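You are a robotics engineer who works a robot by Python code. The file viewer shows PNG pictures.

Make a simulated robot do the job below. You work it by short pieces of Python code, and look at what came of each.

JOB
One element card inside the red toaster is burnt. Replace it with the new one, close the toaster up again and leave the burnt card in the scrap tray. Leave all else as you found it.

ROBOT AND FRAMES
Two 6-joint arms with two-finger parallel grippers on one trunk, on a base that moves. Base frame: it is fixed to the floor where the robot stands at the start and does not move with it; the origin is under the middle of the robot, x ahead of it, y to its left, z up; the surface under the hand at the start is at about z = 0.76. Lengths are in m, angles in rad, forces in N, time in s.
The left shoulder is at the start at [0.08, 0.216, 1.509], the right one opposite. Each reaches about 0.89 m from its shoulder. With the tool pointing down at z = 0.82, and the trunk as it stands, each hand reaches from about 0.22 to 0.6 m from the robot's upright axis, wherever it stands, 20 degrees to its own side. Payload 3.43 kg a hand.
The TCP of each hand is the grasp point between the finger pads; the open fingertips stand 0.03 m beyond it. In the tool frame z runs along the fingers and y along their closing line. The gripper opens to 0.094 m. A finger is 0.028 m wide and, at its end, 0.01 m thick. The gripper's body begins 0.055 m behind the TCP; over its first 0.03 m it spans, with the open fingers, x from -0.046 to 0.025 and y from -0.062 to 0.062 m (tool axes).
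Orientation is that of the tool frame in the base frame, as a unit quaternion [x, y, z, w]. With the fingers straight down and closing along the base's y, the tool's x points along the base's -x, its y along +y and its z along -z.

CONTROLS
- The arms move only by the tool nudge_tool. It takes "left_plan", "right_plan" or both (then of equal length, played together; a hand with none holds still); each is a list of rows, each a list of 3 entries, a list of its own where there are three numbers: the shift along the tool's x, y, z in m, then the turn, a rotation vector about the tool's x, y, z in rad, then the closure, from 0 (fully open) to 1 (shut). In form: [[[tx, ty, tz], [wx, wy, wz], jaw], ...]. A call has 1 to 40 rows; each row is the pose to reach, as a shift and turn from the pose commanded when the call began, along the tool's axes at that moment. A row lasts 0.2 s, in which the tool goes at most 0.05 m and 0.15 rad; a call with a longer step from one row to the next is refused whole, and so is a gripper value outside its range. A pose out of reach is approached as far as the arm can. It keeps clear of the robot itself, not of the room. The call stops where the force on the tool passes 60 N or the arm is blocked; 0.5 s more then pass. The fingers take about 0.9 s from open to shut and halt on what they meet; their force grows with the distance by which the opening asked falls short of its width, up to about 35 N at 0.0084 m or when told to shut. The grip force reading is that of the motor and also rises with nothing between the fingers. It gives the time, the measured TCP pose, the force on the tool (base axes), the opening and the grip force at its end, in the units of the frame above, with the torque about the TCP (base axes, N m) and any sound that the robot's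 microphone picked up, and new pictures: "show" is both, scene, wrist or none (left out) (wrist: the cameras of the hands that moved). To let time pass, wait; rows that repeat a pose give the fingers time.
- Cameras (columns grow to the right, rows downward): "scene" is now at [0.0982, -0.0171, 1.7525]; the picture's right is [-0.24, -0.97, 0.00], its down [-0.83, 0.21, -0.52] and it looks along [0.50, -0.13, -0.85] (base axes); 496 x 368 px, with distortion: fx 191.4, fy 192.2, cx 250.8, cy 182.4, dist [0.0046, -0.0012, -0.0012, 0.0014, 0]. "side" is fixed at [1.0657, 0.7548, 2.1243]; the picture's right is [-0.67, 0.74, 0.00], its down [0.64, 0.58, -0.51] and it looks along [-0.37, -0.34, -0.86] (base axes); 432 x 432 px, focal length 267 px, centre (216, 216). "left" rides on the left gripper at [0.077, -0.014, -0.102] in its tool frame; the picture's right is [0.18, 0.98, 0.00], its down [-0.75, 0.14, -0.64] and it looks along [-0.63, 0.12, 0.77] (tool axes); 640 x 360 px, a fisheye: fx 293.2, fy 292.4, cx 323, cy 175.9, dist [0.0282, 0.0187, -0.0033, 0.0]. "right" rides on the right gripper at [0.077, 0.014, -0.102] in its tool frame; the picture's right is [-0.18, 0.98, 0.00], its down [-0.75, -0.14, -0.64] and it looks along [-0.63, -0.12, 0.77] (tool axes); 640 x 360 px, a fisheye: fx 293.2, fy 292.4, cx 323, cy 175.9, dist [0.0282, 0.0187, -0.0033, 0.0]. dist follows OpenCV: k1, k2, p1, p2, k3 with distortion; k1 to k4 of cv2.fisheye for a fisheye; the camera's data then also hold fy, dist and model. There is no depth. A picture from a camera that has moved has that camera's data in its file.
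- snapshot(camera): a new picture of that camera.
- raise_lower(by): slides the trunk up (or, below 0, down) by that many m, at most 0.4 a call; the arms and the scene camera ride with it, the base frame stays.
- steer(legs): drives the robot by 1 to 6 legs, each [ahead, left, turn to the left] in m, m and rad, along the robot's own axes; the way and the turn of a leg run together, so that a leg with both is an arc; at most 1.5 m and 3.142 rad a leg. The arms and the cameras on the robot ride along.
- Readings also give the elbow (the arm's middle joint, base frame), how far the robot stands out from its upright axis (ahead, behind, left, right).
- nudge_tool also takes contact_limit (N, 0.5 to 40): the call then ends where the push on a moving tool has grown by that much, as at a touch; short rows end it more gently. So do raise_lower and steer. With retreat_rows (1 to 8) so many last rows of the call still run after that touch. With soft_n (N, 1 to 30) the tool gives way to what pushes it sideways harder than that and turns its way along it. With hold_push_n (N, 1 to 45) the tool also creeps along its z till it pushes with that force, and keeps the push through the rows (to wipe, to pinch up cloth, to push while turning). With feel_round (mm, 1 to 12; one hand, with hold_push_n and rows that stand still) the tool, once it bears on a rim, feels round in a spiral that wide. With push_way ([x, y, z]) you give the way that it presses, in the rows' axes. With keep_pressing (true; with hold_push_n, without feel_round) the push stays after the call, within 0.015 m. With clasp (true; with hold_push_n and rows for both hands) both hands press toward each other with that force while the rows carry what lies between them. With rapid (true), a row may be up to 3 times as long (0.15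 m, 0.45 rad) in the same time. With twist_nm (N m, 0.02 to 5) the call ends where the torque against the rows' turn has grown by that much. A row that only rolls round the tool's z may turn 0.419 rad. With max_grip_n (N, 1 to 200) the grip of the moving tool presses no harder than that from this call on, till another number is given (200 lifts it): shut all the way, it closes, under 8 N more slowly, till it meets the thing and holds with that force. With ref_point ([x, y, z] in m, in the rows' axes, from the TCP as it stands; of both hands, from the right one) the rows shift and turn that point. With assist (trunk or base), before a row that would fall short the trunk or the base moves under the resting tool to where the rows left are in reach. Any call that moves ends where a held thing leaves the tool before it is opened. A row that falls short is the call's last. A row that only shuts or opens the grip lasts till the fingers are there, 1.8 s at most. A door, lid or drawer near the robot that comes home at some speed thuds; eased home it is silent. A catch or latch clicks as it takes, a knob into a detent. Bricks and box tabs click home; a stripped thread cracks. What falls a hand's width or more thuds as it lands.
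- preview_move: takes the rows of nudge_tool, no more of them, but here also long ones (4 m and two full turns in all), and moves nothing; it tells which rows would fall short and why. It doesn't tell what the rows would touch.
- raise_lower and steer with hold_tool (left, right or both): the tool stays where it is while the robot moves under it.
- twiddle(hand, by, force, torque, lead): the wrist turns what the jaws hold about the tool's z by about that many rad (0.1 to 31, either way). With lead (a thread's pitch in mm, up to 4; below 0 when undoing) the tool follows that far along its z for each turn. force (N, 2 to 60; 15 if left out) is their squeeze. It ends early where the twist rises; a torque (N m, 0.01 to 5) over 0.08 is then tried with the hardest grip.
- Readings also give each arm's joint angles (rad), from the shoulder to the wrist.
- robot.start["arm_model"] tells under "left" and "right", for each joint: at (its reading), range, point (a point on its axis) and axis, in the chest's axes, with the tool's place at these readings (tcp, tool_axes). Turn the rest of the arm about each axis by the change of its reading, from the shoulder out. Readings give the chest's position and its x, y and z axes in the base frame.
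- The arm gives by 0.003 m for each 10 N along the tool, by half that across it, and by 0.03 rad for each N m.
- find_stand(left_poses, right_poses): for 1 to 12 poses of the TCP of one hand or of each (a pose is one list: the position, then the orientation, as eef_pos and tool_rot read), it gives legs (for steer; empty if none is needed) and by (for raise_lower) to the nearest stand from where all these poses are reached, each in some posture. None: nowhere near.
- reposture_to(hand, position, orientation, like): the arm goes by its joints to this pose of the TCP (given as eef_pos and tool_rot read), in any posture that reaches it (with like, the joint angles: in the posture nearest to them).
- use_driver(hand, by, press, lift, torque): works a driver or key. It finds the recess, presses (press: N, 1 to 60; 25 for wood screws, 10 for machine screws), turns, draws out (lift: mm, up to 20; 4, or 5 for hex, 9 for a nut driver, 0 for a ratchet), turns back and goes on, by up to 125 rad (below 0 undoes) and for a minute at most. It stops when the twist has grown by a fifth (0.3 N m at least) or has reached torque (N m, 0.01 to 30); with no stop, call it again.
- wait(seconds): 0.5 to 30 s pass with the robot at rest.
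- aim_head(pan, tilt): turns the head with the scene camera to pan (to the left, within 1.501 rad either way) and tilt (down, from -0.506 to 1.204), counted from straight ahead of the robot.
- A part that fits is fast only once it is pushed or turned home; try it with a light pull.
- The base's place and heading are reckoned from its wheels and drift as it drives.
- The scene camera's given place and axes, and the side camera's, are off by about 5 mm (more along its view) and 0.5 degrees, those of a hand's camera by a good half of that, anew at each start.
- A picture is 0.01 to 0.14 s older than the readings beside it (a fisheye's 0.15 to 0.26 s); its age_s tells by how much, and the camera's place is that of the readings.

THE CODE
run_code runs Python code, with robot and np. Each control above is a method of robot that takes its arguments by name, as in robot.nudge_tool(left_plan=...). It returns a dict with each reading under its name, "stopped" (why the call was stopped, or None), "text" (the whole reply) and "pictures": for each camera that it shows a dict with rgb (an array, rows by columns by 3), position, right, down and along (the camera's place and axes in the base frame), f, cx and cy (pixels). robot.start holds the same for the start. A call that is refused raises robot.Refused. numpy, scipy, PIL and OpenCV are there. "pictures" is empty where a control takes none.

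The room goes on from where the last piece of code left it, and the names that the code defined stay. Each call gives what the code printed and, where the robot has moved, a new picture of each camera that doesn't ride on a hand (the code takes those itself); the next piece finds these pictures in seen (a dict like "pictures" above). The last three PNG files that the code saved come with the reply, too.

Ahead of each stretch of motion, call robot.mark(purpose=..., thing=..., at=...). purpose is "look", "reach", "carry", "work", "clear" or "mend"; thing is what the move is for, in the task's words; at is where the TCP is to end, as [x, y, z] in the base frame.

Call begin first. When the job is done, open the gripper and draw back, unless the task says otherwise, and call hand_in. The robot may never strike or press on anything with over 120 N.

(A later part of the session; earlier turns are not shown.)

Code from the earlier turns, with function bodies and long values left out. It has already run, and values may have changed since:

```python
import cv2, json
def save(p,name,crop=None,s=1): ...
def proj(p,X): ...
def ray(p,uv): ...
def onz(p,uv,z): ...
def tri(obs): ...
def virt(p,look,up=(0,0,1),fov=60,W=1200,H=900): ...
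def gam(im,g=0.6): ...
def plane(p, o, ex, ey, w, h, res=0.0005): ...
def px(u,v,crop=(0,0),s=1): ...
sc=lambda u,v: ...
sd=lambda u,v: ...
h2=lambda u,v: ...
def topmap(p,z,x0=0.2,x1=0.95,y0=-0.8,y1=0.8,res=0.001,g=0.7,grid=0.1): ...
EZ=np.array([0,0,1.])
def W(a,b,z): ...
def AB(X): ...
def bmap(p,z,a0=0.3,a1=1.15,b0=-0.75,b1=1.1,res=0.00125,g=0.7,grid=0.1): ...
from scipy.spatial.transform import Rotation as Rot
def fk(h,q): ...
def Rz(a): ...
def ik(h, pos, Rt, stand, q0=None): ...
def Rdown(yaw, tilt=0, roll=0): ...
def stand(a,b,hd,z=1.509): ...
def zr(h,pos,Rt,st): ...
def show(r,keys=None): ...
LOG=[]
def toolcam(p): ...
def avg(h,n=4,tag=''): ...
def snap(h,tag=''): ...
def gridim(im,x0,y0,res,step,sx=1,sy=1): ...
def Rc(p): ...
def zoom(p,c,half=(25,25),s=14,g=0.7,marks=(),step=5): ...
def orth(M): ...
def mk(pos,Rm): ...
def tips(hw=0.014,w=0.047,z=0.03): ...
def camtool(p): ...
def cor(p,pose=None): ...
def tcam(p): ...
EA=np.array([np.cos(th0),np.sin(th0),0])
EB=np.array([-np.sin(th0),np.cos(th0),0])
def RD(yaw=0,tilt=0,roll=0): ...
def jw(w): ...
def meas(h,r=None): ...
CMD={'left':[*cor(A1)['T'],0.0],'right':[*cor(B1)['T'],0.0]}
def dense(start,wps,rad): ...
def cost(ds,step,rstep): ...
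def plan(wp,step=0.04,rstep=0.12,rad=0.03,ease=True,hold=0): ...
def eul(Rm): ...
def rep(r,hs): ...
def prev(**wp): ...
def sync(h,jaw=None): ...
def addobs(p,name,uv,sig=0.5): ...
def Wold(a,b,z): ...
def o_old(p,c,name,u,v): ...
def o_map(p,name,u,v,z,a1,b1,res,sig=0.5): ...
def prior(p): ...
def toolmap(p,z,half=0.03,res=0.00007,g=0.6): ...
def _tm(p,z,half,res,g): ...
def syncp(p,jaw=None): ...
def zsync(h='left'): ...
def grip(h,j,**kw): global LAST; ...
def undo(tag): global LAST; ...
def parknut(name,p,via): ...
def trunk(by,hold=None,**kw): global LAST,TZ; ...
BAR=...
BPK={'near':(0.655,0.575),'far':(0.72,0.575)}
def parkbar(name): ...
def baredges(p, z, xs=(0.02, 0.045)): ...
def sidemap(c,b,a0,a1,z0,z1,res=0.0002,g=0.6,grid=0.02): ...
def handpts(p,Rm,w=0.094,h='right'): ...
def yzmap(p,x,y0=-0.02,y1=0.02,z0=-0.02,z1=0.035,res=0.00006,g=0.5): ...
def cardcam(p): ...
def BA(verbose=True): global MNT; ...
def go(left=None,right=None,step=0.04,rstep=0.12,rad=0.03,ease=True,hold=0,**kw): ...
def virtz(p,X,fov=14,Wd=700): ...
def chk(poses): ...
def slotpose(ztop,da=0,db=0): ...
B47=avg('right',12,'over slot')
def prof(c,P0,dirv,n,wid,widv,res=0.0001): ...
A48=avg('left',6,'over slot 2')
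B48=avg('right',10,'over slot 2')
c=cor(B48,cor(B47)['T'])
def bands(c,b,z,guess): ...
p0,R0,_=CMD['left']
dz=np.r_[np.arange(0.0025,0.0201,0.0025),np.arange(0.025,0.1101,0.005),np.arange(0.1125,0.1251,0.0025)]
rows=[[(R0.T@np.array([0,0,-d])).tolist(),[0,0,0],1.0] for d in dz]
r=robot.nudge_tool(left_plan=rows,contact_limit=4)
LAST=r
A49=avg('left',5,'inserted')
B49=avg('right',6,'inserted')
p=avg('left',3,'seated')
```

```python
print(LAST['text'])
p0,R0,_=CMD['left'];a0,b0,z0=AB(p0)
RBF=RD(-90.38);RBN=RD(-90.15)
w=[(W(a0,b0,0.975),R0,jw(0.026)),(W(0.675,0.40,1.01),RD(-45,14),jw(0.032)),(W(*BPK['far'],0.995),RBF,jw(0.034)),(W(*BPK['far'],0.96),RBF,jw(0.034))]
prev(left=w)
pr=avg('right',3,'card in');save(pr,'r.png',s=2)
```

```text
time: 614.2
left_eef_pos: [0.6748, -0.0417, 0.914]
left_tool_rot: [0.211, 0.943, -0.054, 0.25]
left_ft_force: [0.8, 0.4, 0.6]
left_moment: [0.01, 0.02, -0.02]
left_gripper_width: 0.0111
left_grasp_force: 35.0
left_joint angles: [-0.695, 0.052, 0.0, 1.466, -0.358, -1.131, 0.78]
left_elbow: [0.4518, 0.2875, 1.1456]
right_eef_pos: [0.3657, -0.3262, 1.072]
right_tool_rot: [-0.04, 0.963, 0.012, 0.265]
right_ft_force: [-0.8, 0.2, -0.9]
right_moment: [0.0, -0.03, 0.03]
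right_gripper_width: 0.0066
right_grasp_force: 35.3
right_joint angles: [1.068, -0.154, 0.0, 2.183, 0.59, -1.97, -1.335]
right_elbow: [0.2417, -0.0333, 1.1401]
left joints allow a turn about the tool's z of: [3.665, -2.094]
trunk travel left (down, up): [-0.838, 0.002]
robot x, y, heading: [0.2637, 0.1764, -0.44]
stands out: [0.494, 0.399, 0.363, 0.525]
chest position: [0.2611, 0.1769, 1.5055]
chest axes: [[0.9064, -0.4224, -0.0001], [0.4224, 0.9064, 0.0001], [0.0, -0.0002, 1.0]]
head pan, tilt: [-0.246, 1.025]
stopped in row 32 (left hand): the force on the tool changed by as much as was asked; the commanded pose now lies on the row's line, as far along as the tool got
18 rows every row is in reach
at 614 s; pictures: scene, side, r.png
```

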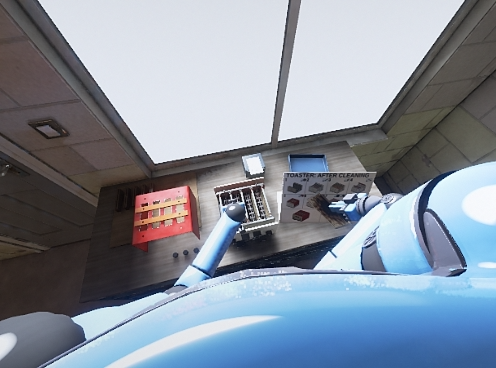

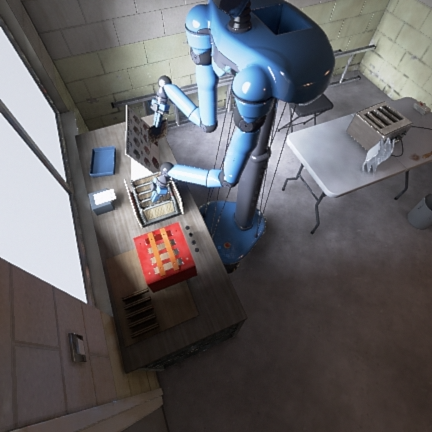

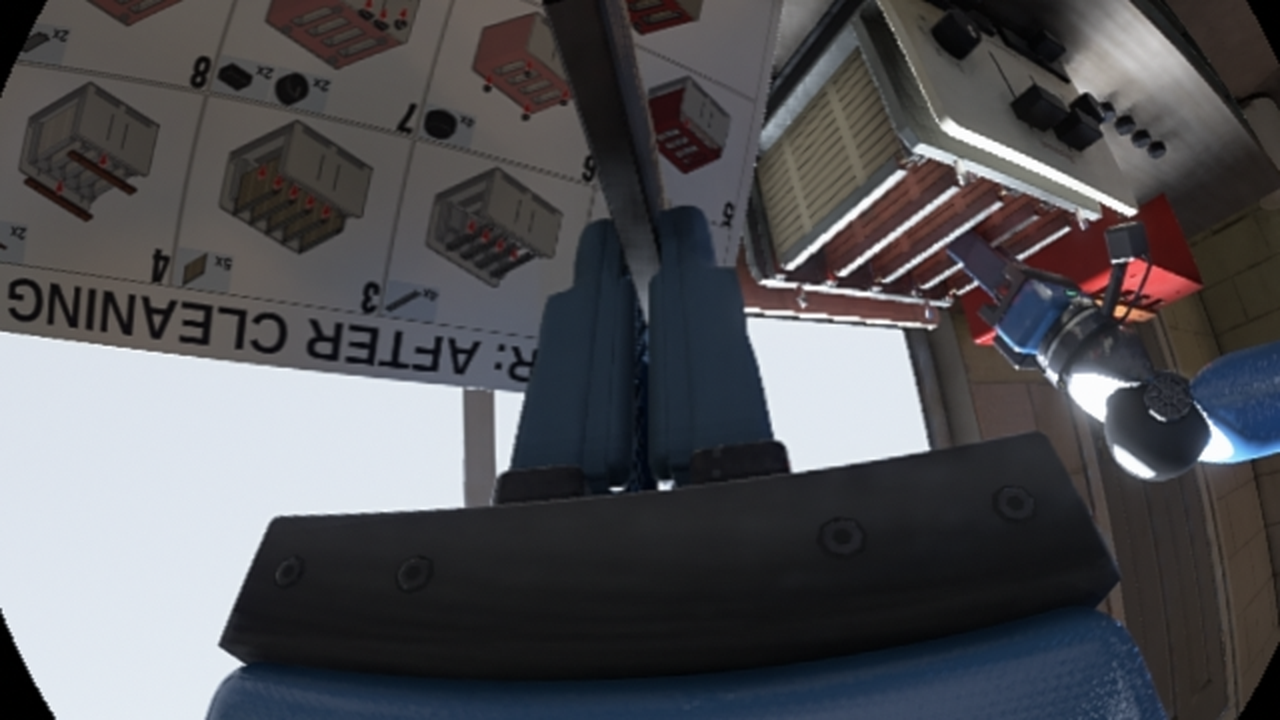

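```python
robot.mark(purpose='clear',thing='new element card in its slot',at=W(a0,b0,0.975).tolist())
grip('left',jw(0.024))
pA=avg('left',3,'card released')
robot.mark(purpose='reach',thing='far clamp bar on the parked cover',at=W(*BPK['far'],0.948).tolist())
go(left=w,step=0.04,rstep=0.125,rad=0.03)
p=avg('left',4,'far bar hover');save(p,'l.png',s=2)
pr=avg('right',4,'card released');save(gam(pr['rgb'],0.8),'r.png',crop=(350,0,560,190),s=5)
save(pA,'s.png',s=2)
```

```text
t 614.9 stopped None trunk [-0.838, 0.002]
left ab [0.6293 0.2473 0.9136] ypr [-0.29 29.65  0.24] err mm [-0.5 -1.9 -1. ] F [ 0.  -0.8  0.1] M [ 0.01 -0.   -0.03] w 0.0241 g 0.1 q [-0.695, 0.052, 0.0, 1.464, -0.358, -1.131, 0.78]
  > left joints allow a turn about the tool's z of: [3.665, -2.094]
t 618.7 stopped None trunk [-0.838, 0.002]
left ab [0.7197 0.5718 0.9607] ypr [-90.32  -0.     0.  ] err mm [-0.3 -3.2  0.7] F [-0.4  0.7  0. ] M [-0.02  0.    0.02] w 0.0339 g 0.1 q [0.182, 0.374, 0.0, 1.262, 0.0, -1.634, -1.759]
  > left joints allow a turn about the tool's z of: [1.222, -4.712]
at 619 s; pictures: scene, side, l.png, r.png, s.png
```

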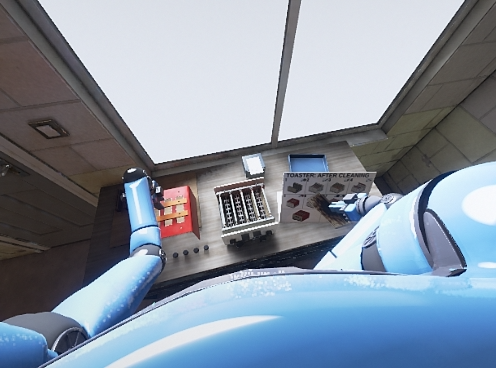

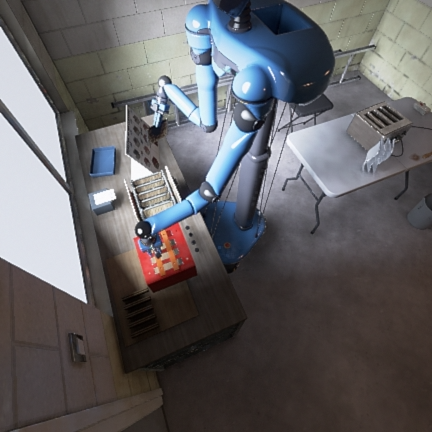

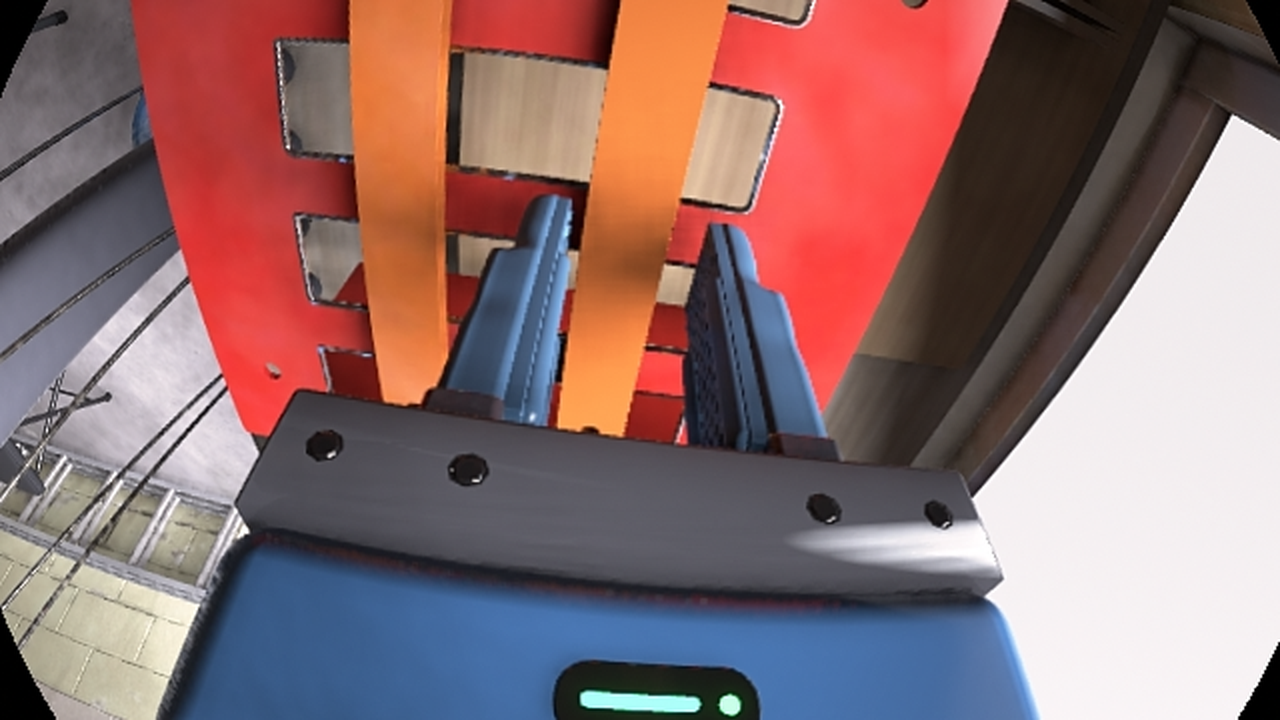

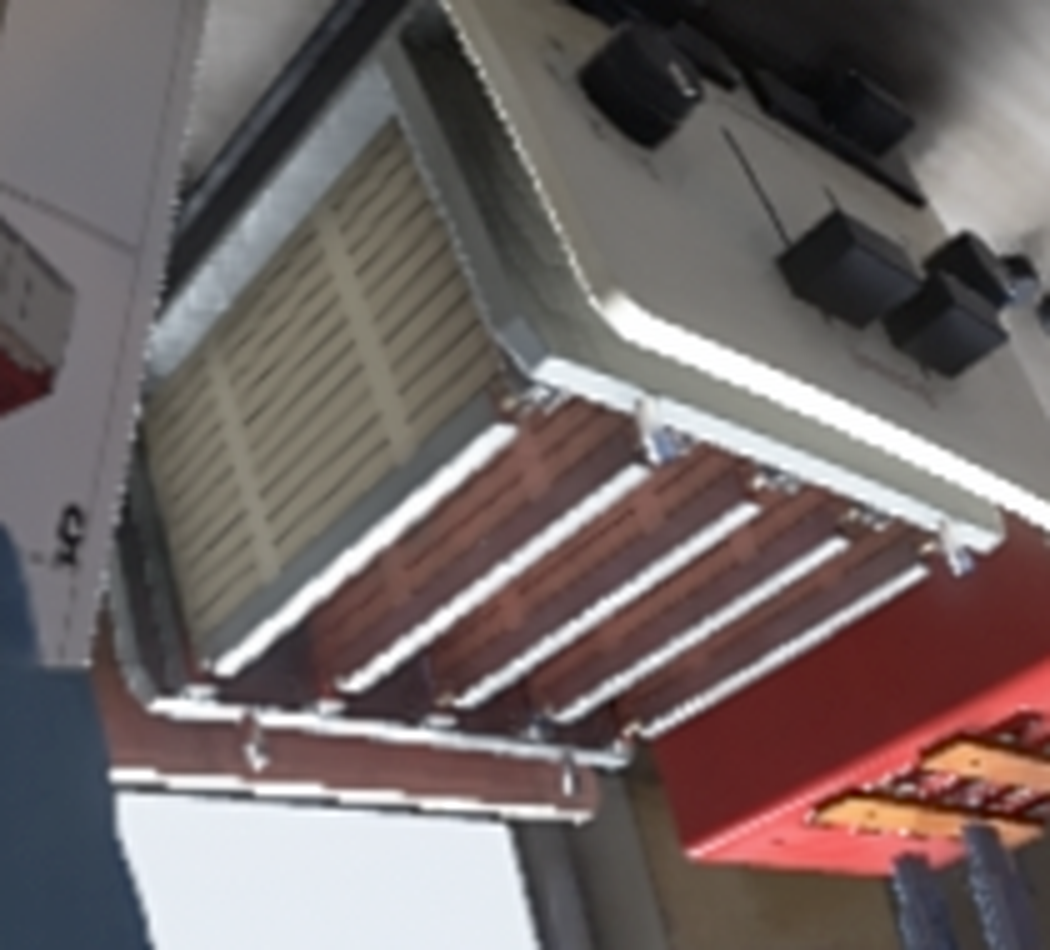

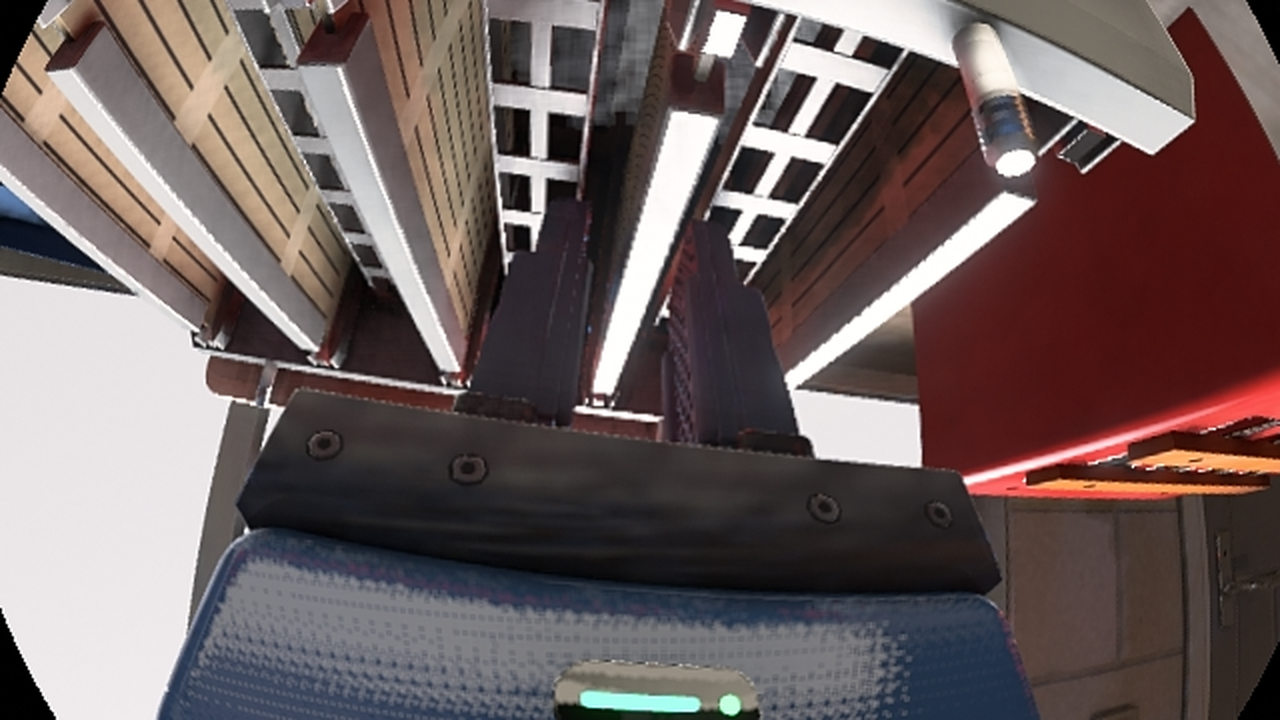

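```python
for q in (BAR['far']['ppic'],p):
    t,Rt=prior(q);print(AB(t),eul(Rt),AB(camtool(q)[0]),AB(q['tp']))
A=bmap(cor(BAR['far']['ppic']),0.9145,0.56,0.80,0.44,0.72,0.0003,1.0,0.02)
B=bmap(cor(p),0.9145,0.56,0.80,0.44,0.72,0.0003,1.0,0.02)
save(np.hstack([A,B]),'l.png')
```

```text
[0.72024896 0.57435314 0.94799389] [-9.035e+01  9.000e-02  9.000e-02] [0.72014258 0.57457978 0.94808778] [0.72035534 0.5741265  0.9479    ]
[0.72004673 0.57249626 0.96084869] [-9.03e+01  3.00e-02  4.00e-02] [0.72042749 0.57317356 0.96099738] [0.71966596 0.57181896 0.9607    ]
at 619 s; pictures: l.png
```

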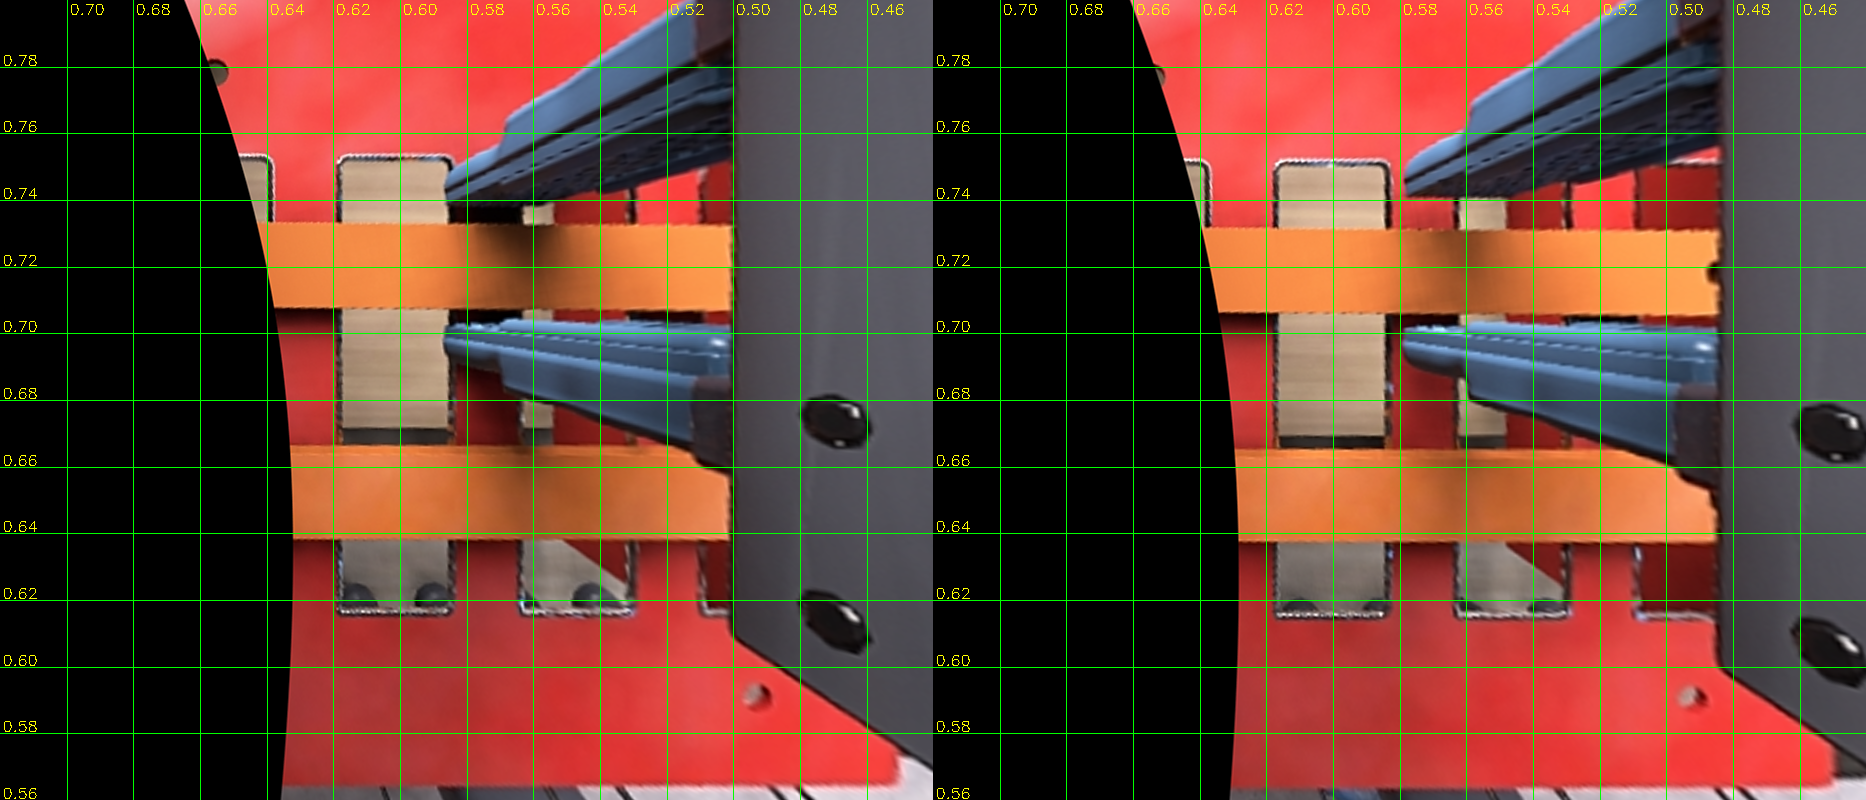

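```python
from scipy.optimize import least_squares, minimize
from scipy.ndimage import gaussian_filter, map_coordinates, binary_erosion
def gmask(p,extra=()):
    m=np.ones(p['rgb'].shape[:2],np.uint8);c=tcam(p);w=p['w']
    cv2.fillPoly(m,[np.array([(145,190),(485,230),(505,290),(530,360),(70,360),(113,250)],np.int32)],0)
    for s in(-1,1):
        P=[(x,s*y,z) for x in(-0.016,0.016) for y,z in((w/2-0.002,0.032),(w/2+0.013,0.032),(w/2+0.02,0.01),(w/2+0.03,-0.055),(w/2-0.004,-0.055))]
        cv2.fillConvexPoly(m,cv2.convexHull(np.round(proj(c,P)).astype(np.int32)),0)
    for P in extra: cv2.fillConvexPoly(m,cv2.convexHull(np.round(proj(c,P)).astype(np.int32)),0)
    m[:3]=0;m[:,:30]=0;m[:,-30:]=0
    return m
red=lambda im:(im[...,0]-np.maximum(im[...,1],im[...,2]))/(im.sum(-1)/3+25)
lum=lambda im:np.log(im.mean(-1)+15)
def align(pr,pn,z,box,feat=red,res=0.0004,sig=(1.5,12),keep=None,dz=False,x0=None,exr=(),exn=(),posr=None,show=None):
    a0,a1,b0,b1=box;A_,B_=np.meshgrid(np.arange(a1,a0,-res),np.arange(b1,b0,-res),indexing='ij')
    X=(A_[...,None]*EA+B_[...,None]*EB+z*EZ+W(0,0,0)).reshape(-1,3)
    def samp(p,c,F,M):
        uv=proj(c,X).reshape(*A_.shape,2).astype(np.float32)
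        return cv2.remap(F,uv[...,0],uv[...,1],cv2.INTER_CUBIC),cv2.remap(M,uv[...,0],uv[...,1],cv2.INTER_NEAREST)>0
    Fr,Fn=[feat(q['rgb'].astype(np.float32)).astype(np.float32) for q in(pr,pn)];Mr,Mn=gmask(pr,exr),gmask(pn,exn)
    t0,R0=prior(pn)
    def pose(x): return t0+(x[0]*EA+x[1]*EB+(x[3] if dz else 0)*EZ)*1e-3,Rot.from_rotvec([0,0,x[2]*0.01]).as_matrix()@R0
    x=np.zeros(4 if dz else 3) if x0 is None else np.array(x0,float)
    Ir,mr=samp(pr,cor(pr,posr),Fr,Mr);In,mn=samp(pn,cor(pn,pose(x)),Fn,Mn)
    m=binary_erosion(mr&mn,iterations=6)
    if keep is not None: m&=keep(A_,B_)
    mf=m.astype(float)
    def bp(I):
        f=lambda s:gaussian_filter(I*mf,s)/np.maximum(gaussian_filter(mf,s),1e-3)
        d=(f(sig[0])-f(sig[1]))[m];return d/d.std()
    r0=bp(Ir)
    def res_(x): return bp(samp(pn,cor(pn,pose(x)),Fn,Mn)[0])-r0
    def jac(x): return np.stack([(res_(x+e*0.1)-res_(x-e*0.1))/0.2 for e in np.eye(len(x))],1)
    s=least_squares(res_,x,jac=jac,loss='soft_l1',f_scale=0.5,max_nfev=15)
    ps=pose(s.x);tr,Rr=prior(pr) if posr is None else posr
    print('x',np.round(s.x,2),'rms',round(float(np.sqrt(np.mean(s.fun**2))),2),'new',np.round(AB(ps[0]),5),eul(ps[1]),'minus ref mm',np.round(AB(ps[0]-tr+W(0,0,0))*1e3,2),'dyaw',round(eul(ps[1])[0]-eul(Rr)[0],2))
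    if show:
        o=np.zeros((*m.shape,3));o[m,0]=r0*40+128;o[m,1]=o[m,2]=(s.fun+r0)*40+128;save(np.clip(o,0,255).astype(np.uint8),show)
    return ps
nobars=lambda A,B:(np.abs(A-0.72)>0.018)&(np.abs(A-0.653)>0.019)
ps=align(BAR['far']['ppic'],p,0.9145,(0.575,0.79,0.45,0.68),keep=nobars,show='l.png')
ps2=align(BAR['far']['ppic'],p,0.9145,(0.575,0.79,0.45,0.68),keep=nobars,dz=True)
print(W(0,0,0))
```

```text
x [0.98 1.05 0.02] rms 0.26 new [0.72103 0.57355 0.96085] [-9.029e+01  3.000e-02  4.000e-02] minus ref mm [ 0.78 -0.8  12.85] dyaw 0.06
x [ 1.25  1.28 -0.07  0.67] rms 0.22 new [0.72129 0.57377 0.96152] [-9.034e+01  3.000e-02  4.000e-02] minus ref mm [ 1.04 -0.58 13.52] dyaw 0.01
[0. 0. 0.]
at 619 s; pictures: l.png
```

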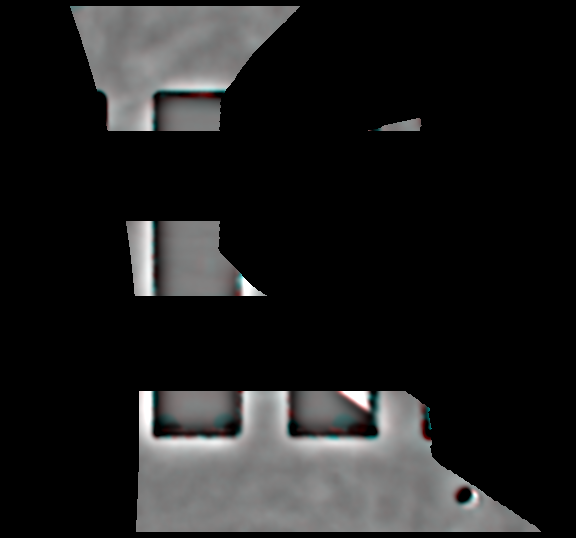

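```python
def resync(ps,pref,cmdref,h='left'):
    # put CMD into the frame of an earlier command whose picture is pref
    tr,Rr=prior(pref);CMD[h][0]=np.array(cmdref[0])+(ps[0]-tr)
    dy=eul(ps[1])[0]-eul(Rr)[0];print('dyaw',dy,'CMD',AB(CMD[h][0]))
psm=(0.5*(ps[0]+ps2[0]),ps[1])
resync(psm,BAR['far']['ppic'],[W(*BAR['far']['park'])])
go(left=[(W(*BAR['far']['park']),RBF,jw(0.034))],step=0.01)
p1=avg('left',3,'far bar pre-grip')
ps=align(BAR['far']['ppic'],p1,0.9145,(0.575,0.79,0.45,0.68),keep=nobars,dz=True)
d=AB(ps[0]-prior(BAR['far']['ppic'])[0])
if np.abs(d[:2]).max()<0.001:
    grip('left',1.0)
    p2=avg('left',3,'far bar regripped');save(p2,'l.png',s=2)
    print(baredges(p2,0.0247));print(baredges(BAR['far']['pic'],0.0247));print(baredges(BAR['far']['ppic0'],0.0247))
print([(i,q['tag']) for i,q in enumerate(LOG) if 'bar' in q['tag']])
```

```text
dyaw 0.05999999999998806 CMD [0.72091078 0.57430831 0.96129188]
t 619.6 stopped None trunk [-0.838, 0.002]
left ab [0.7198 0.574  0.9478] ypr [-9.032e+01  6.000e-02  1.000e-01] err mm [-0.2 -1.  -0.3] F [0.4 0.1 0.4] M [-0.    0.01 -0.02] w 0.0339 g 0.0 q [0.185, 0.372, 0.0, 1.225, 0.002, -1.593, -1.761]
  > left joints allow a turn about the tool's z of: [1.222, -4.712]
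x [0.12 0.05 0.07 1.3 ] rms 0.19 new [0.71976 0.57454 0.94951] [-9.021e+01  2.000e-02  1.100e-01] minus ref mm [-0.49  0.18  1.51] dyaw 0.14
t 620.4 stopped None trunk [-0.838, 0.002]
left ab [0.7198 0.574  0.9473] ypr [-90.32  -0.     0.  ] err mm [-0.2 -1.  -0.8] F [0.1 0.8 0.1] M [-0.02  0.01  0.  ] w 0.0231 g 35.4 q [0.185, 0.372, 0.0, 1.223, 0.0, -1.593, -1.761]
  > left joints allow a turn about the tool's z of: [1.222, -4.712]
[[ 0.02    -0.0116   0.0121 ]
 [ 0.045   -0.01185  0.0121 ]]
[[ 0.02    -0.0121   0.0122 ]
 [ 0.045   -0.01205  0.01215]]
[[ 0.02    -0.01165  0.01225]
 [ 0.045   -0.01195  0.01215]]
[(44, 'near bar hover'), (45, 'near bar above'), (46, 'near bar open'), (47, 'near bar gripped'), (48, 'near bar gripped'), (49, 'near bar lifted'), (50, 'near bar lifted'), (51, 'near bar down'), (52, 'near bar released'), (53, 'far bar hover'), (54, 'far bar above'), (55, 'far bar open'), (56, 'far bar gripped'), (57, 'far bar gripped'), (58, 'far bar lifted'), (59, 'far bar lifted'), (60, 'far bar down'), (61, 'far bar released'), (62, 'bars off'), (90, 'far bar hover'), (92, 'far bar pre-grip'), (93, 'far bar regripped')]
at 620 s; pictures: scene, side, l.png
```

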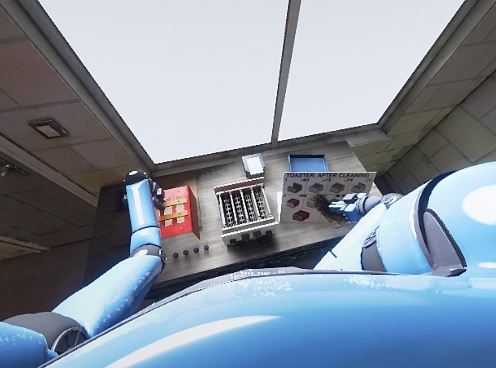

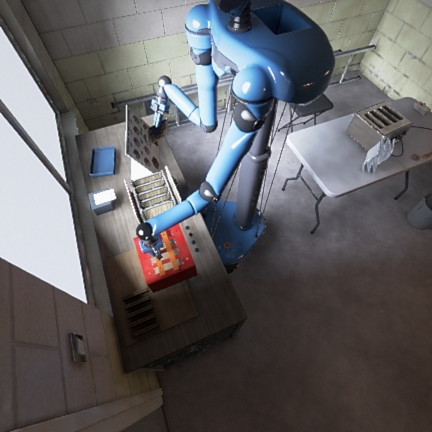

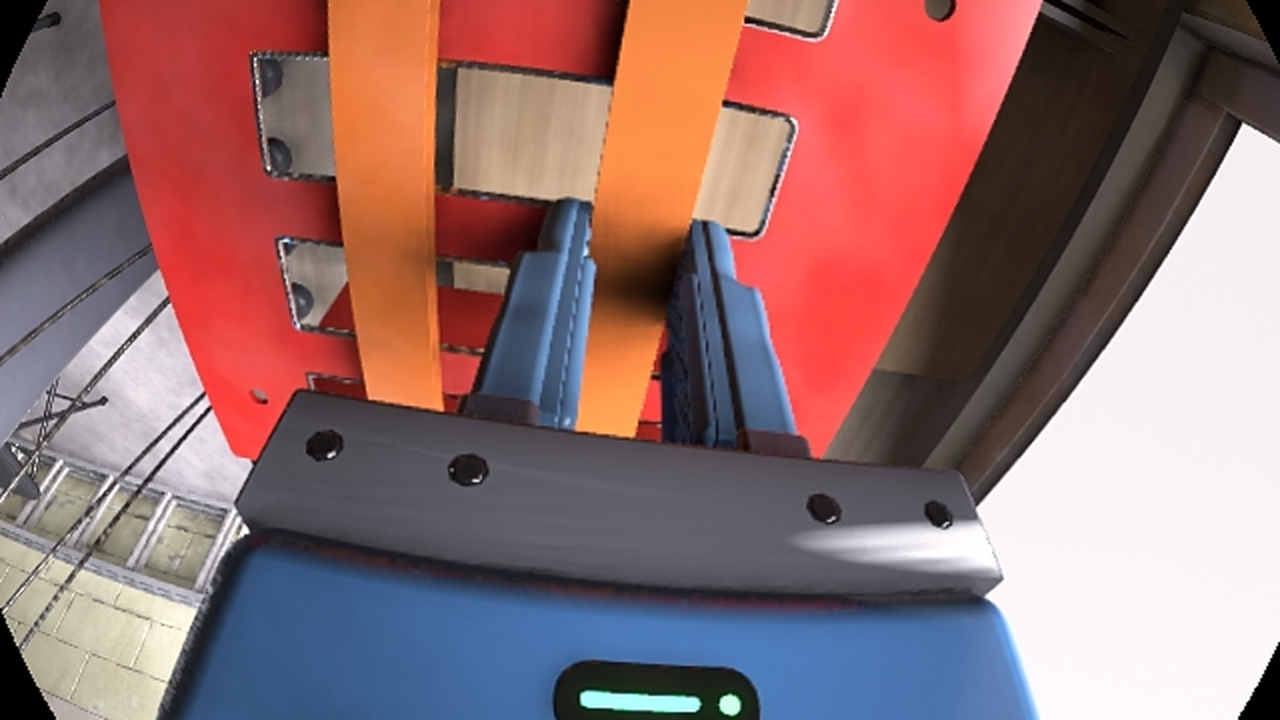

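```python
for i in (47,49,53,54,56,58): q=LOG[i];print(i,q['tag'],q['h'],AB(prior(q)[0]),eul(prior(q)[1]))
af,bf,zf=AB(BAR['far']['cmd'][0])
robot.mark(purpose='carry',thing='far clamp bar onto its studs',at=W(af,bf,zf).tolist())
go(left=[(W(*BPK['far'],0.985),RBF,1.0),(W(af,bf,0.985),RBF,1.0),(W(af,bf,0.963),RBF,1.0)],step=0.04,rad=0.02,hold=1)
p3=avg('left',4,'far bar over studs');save(p3,'l.png',s=2)
save(LOG[56],'s.png',s=2)
pr=avg('right',4,'far bar over studs');save(gam(pr['rgb'],0.8),'r.png',crop=(350,0,560,190),s=5)
```

```text
47 near bar gripped left [0.5424487  0.19383651 0.93955274] [-89.92  -0.12   0.23]
49 near bar lifted left [0.54270456 0.19453367 0.96975806] [-8.989e+01 -8.000e-02  2.200e-01]
53 far bar hover left [0.72591956 0.19558434 0.97976708] [-8.989e+01 -4.000e-02  8.000e-02]
54 far bar above left [0.72994477 0.19368166 0.95298992] [-9.039e+01  6.000e-02  6.000e-02]
56 far bar gripped left [0.72915477 0.19268686 0.93974392] [-9.038e+01  2.000e-02  1.000e-01]
58 far bar lifted left [0.7289272  0.19403557 0.96979379] [-9.042e+01  6.000e-02  7.000e-02]
t 622.5 stopped stopped in row 9 (left hand): the held thing left the tool; the commanded pose is now the measured one trunk [-0.837, 0.003]
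left ab [0.7234 0.3626 0.9832] ypr [-9.032e+01 -4.000e-02  1.600e-01] err mm [ -5.9 168.8  20.2] F [-0.2 -0.3  0.8] M [-0.03 -0.04  0.01] w 0.0002 g 27.3 q [-0.253, 0.403, 0.0, 1.286, -0.003, -1.688, -1.323]
  > left joints allow a turn about the tool's z of: [1.571, -4.189]
  > stopped in row 9 (left hand): the held thing left the tool; the commanded pose is now the measured one
at 623 s; pictures: scene, side, l.png, s.png, r.png
```

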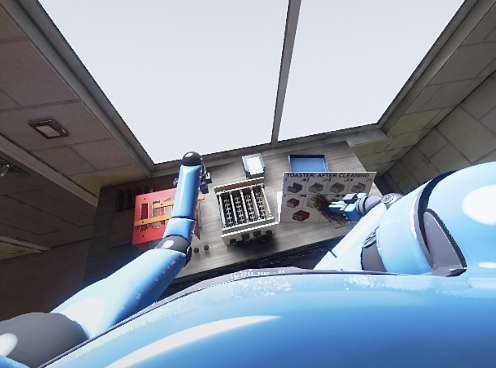

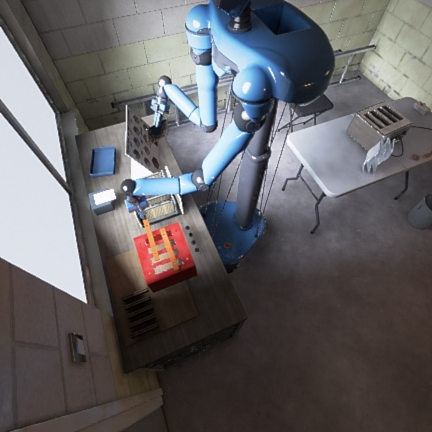

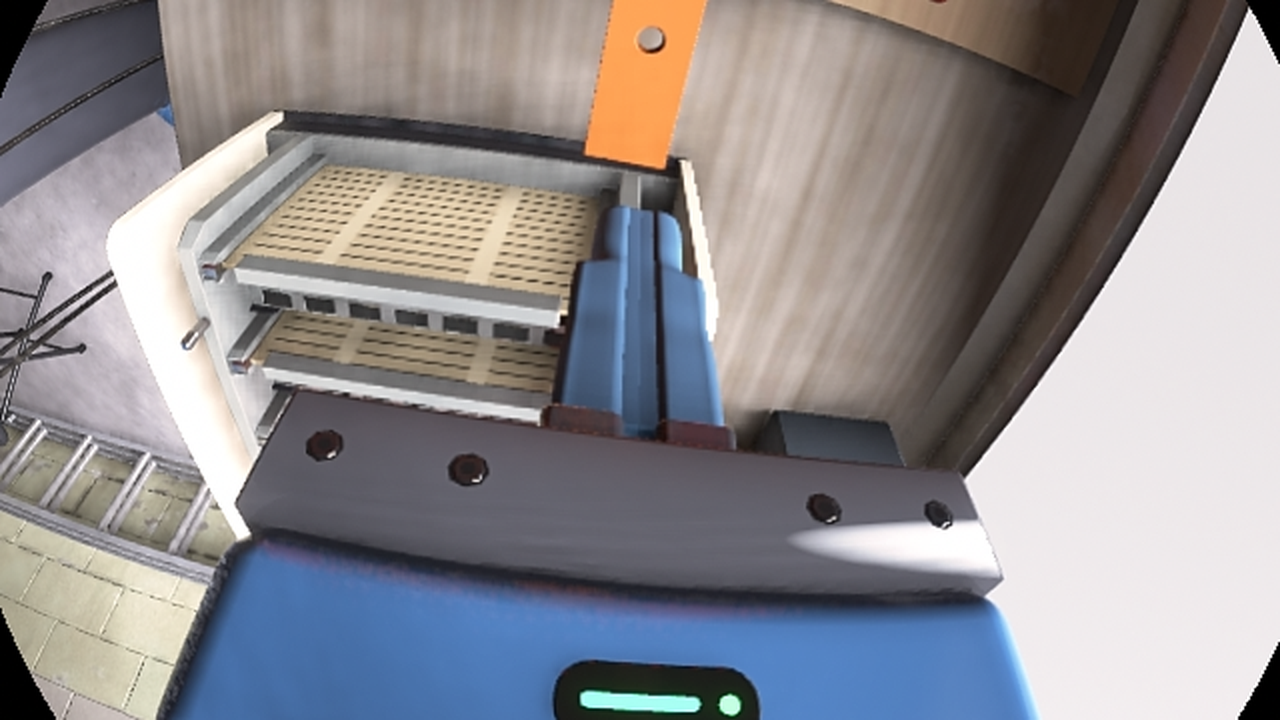

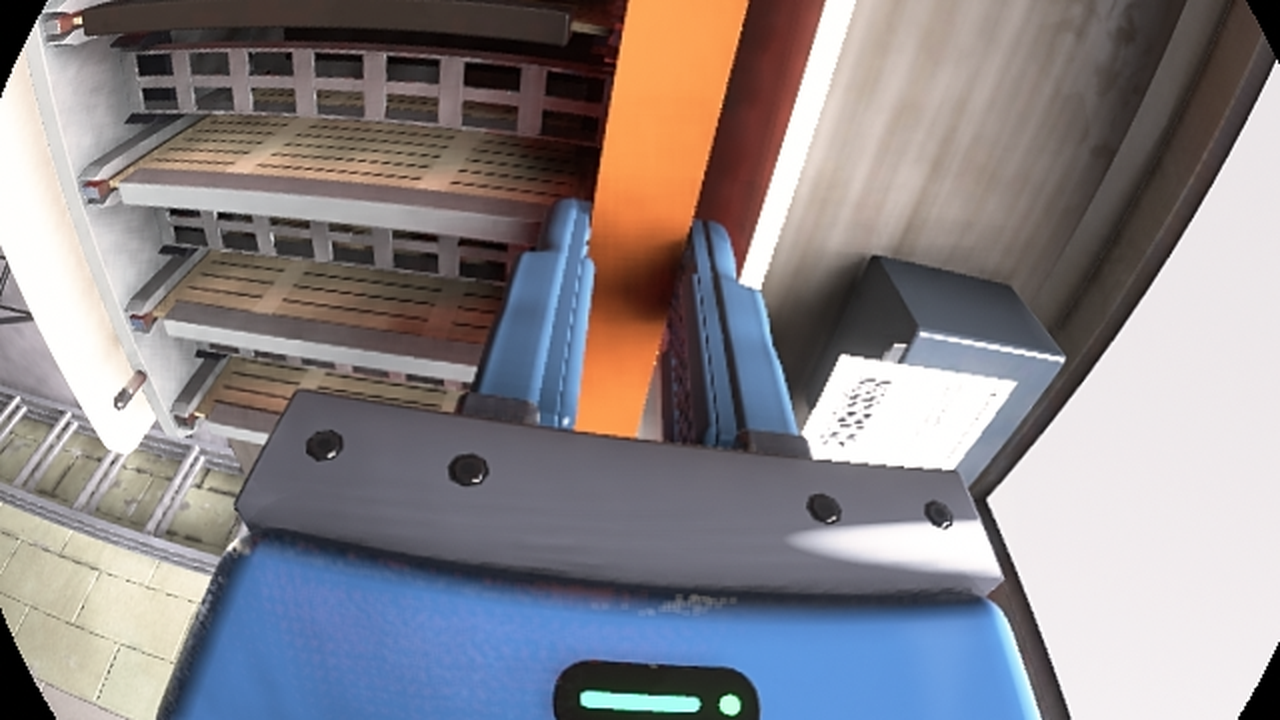

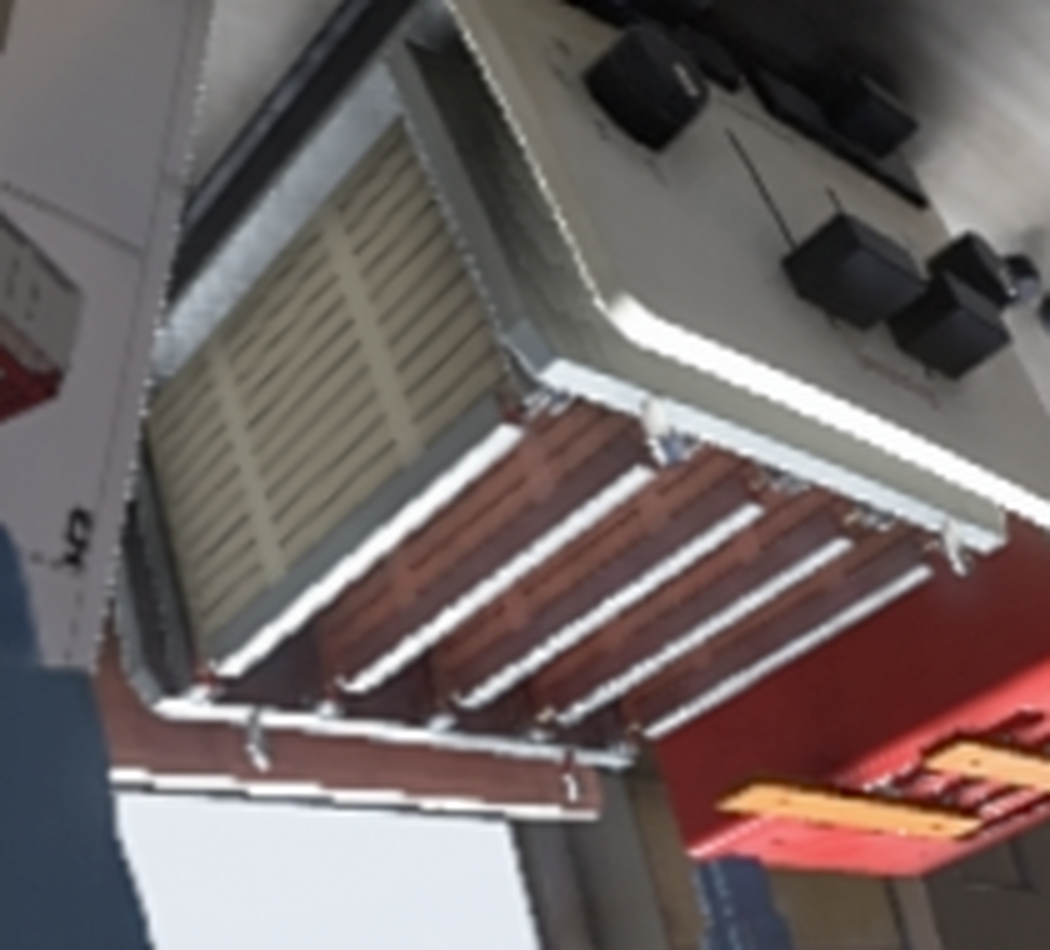

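```python
p4=avg('left',4,'bar dropped');syncp(p4,1.0);print(AB(CMD['left'][0]),eul(CMD['left'][1]))
print(np.abs(p4['rgb'].astype(float)-p3['rgb']).mean())
sc=avg('scene',4,'bar dropped');sd=avg('side',4,'bar dropped')
A=bmap(sc,0.9225,0.5,0.86,0.25,0.8,0.0006,0.8,0.05);B=bmap(sd,0.9225,0.5,0.86,0.25,0.8,0.0006,0.8,0.05)
save(np.hstack([A,B]),'s.png')
save(bmap(cor(p4),0.9225,0.66,0.80,0.30,0.47,0.00018,1.0,0.01),'l.png')
save(zoom(pr,(520,160),(40,22),14,0.8),'r.png')
```

```text
[0.72371221 0.36283609 0.98318563] [-9.023e+01 -9.000e-02  1.900e-01]
5.479603587962963
at 623 s; pictures: s.png, l.png, r.png
```

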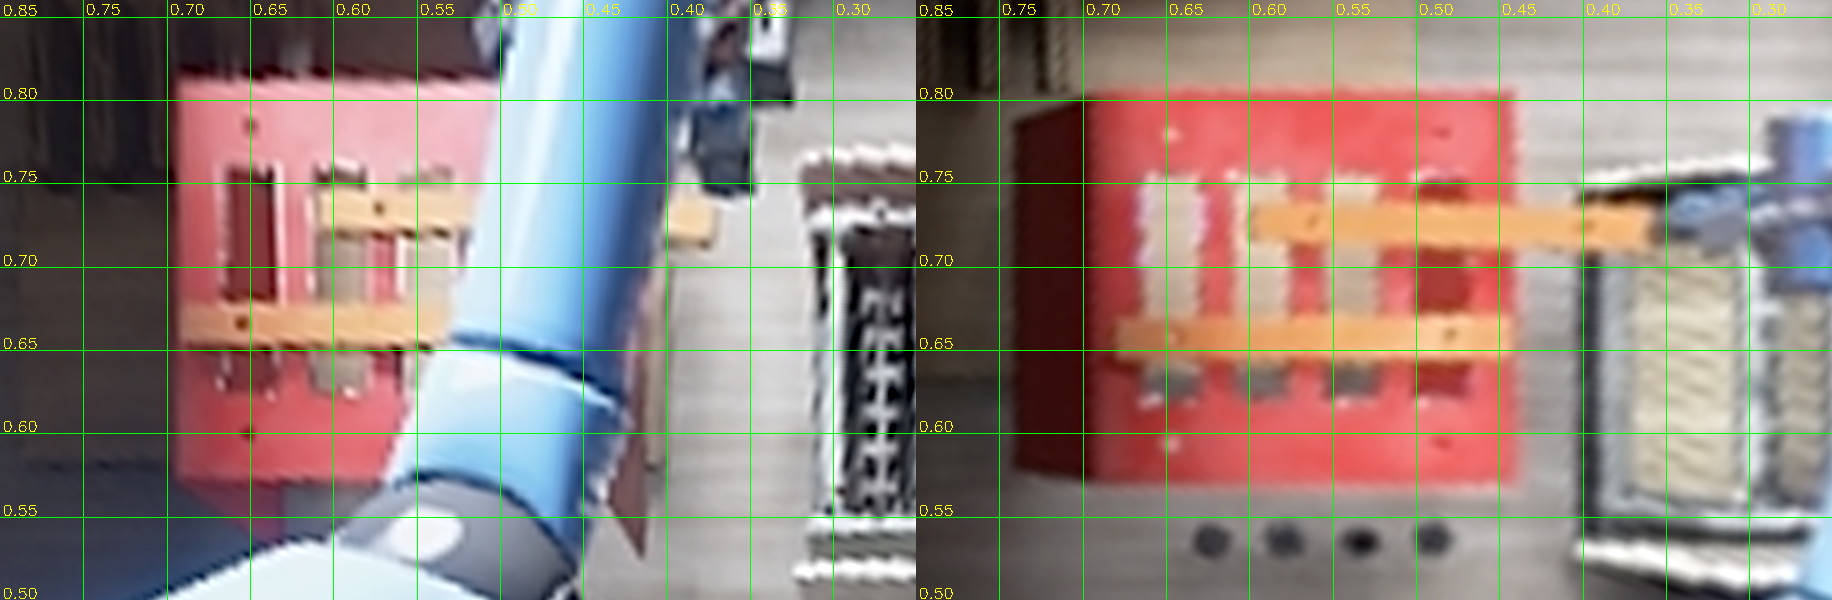

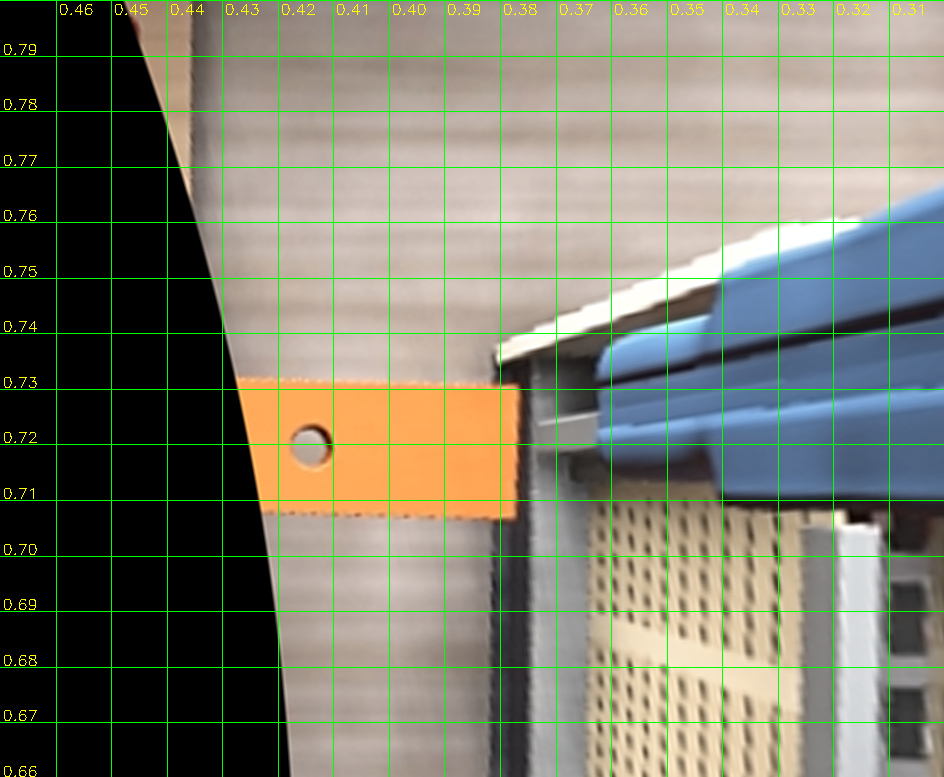

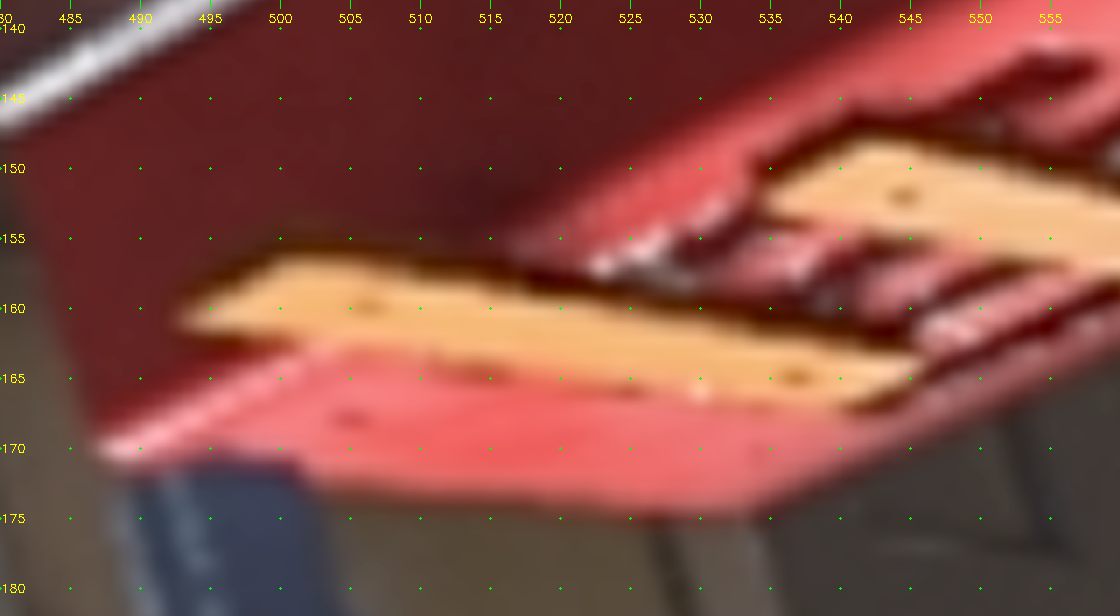

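```python
robot.mark(purpose='mend',thing='far clamp bar that slipped onto the parked cover',at=W(0.722,0.4946,0.944).tolist())
go(left=[(W(0.722,0.4946,0.972),RD(-91.8),jw(0.036))],step=0.03,hold=1)
p5=avg('left',4,'far bar hover2');save(p5,'l.png',s=2)
print(AB(prior(p5)[0]),eul(prior(p5)[1]))
save(bmap(cor(p5),0.9225,0.68,0.77,0.36,0.60,0.00015,1.0,0.01),'s.png')
save(bmap(cor(p5),0.9145,0.56,0.82,0.40,0.62,0.0003,1.0,0.02),'r.png')
```

```text
t 624.3 stopped None trunk [-0.837, 0.003]
left ab [0.7231 0.4937 0.9732] ypr [-91.97   0.14  -0.22] err mm [ 1.1 -0.9  1.2] F [ 0.1  0.  -0.1] M [0.   0.01 0.01] w 0.0361 g 0.1 q [0.017, 0.354, 0.0, 1.33, 0.0, -1.688, -1.623]
  > left joints allow a turn about the tool's z of: [1.396, -4.538]
[0.72313914 0.49387992 0.97369978] [-9.186e+01  8.000e-02 -1.900e-01]
at 624 s; pictures: scene, side, l.png, s.png, r.png
```

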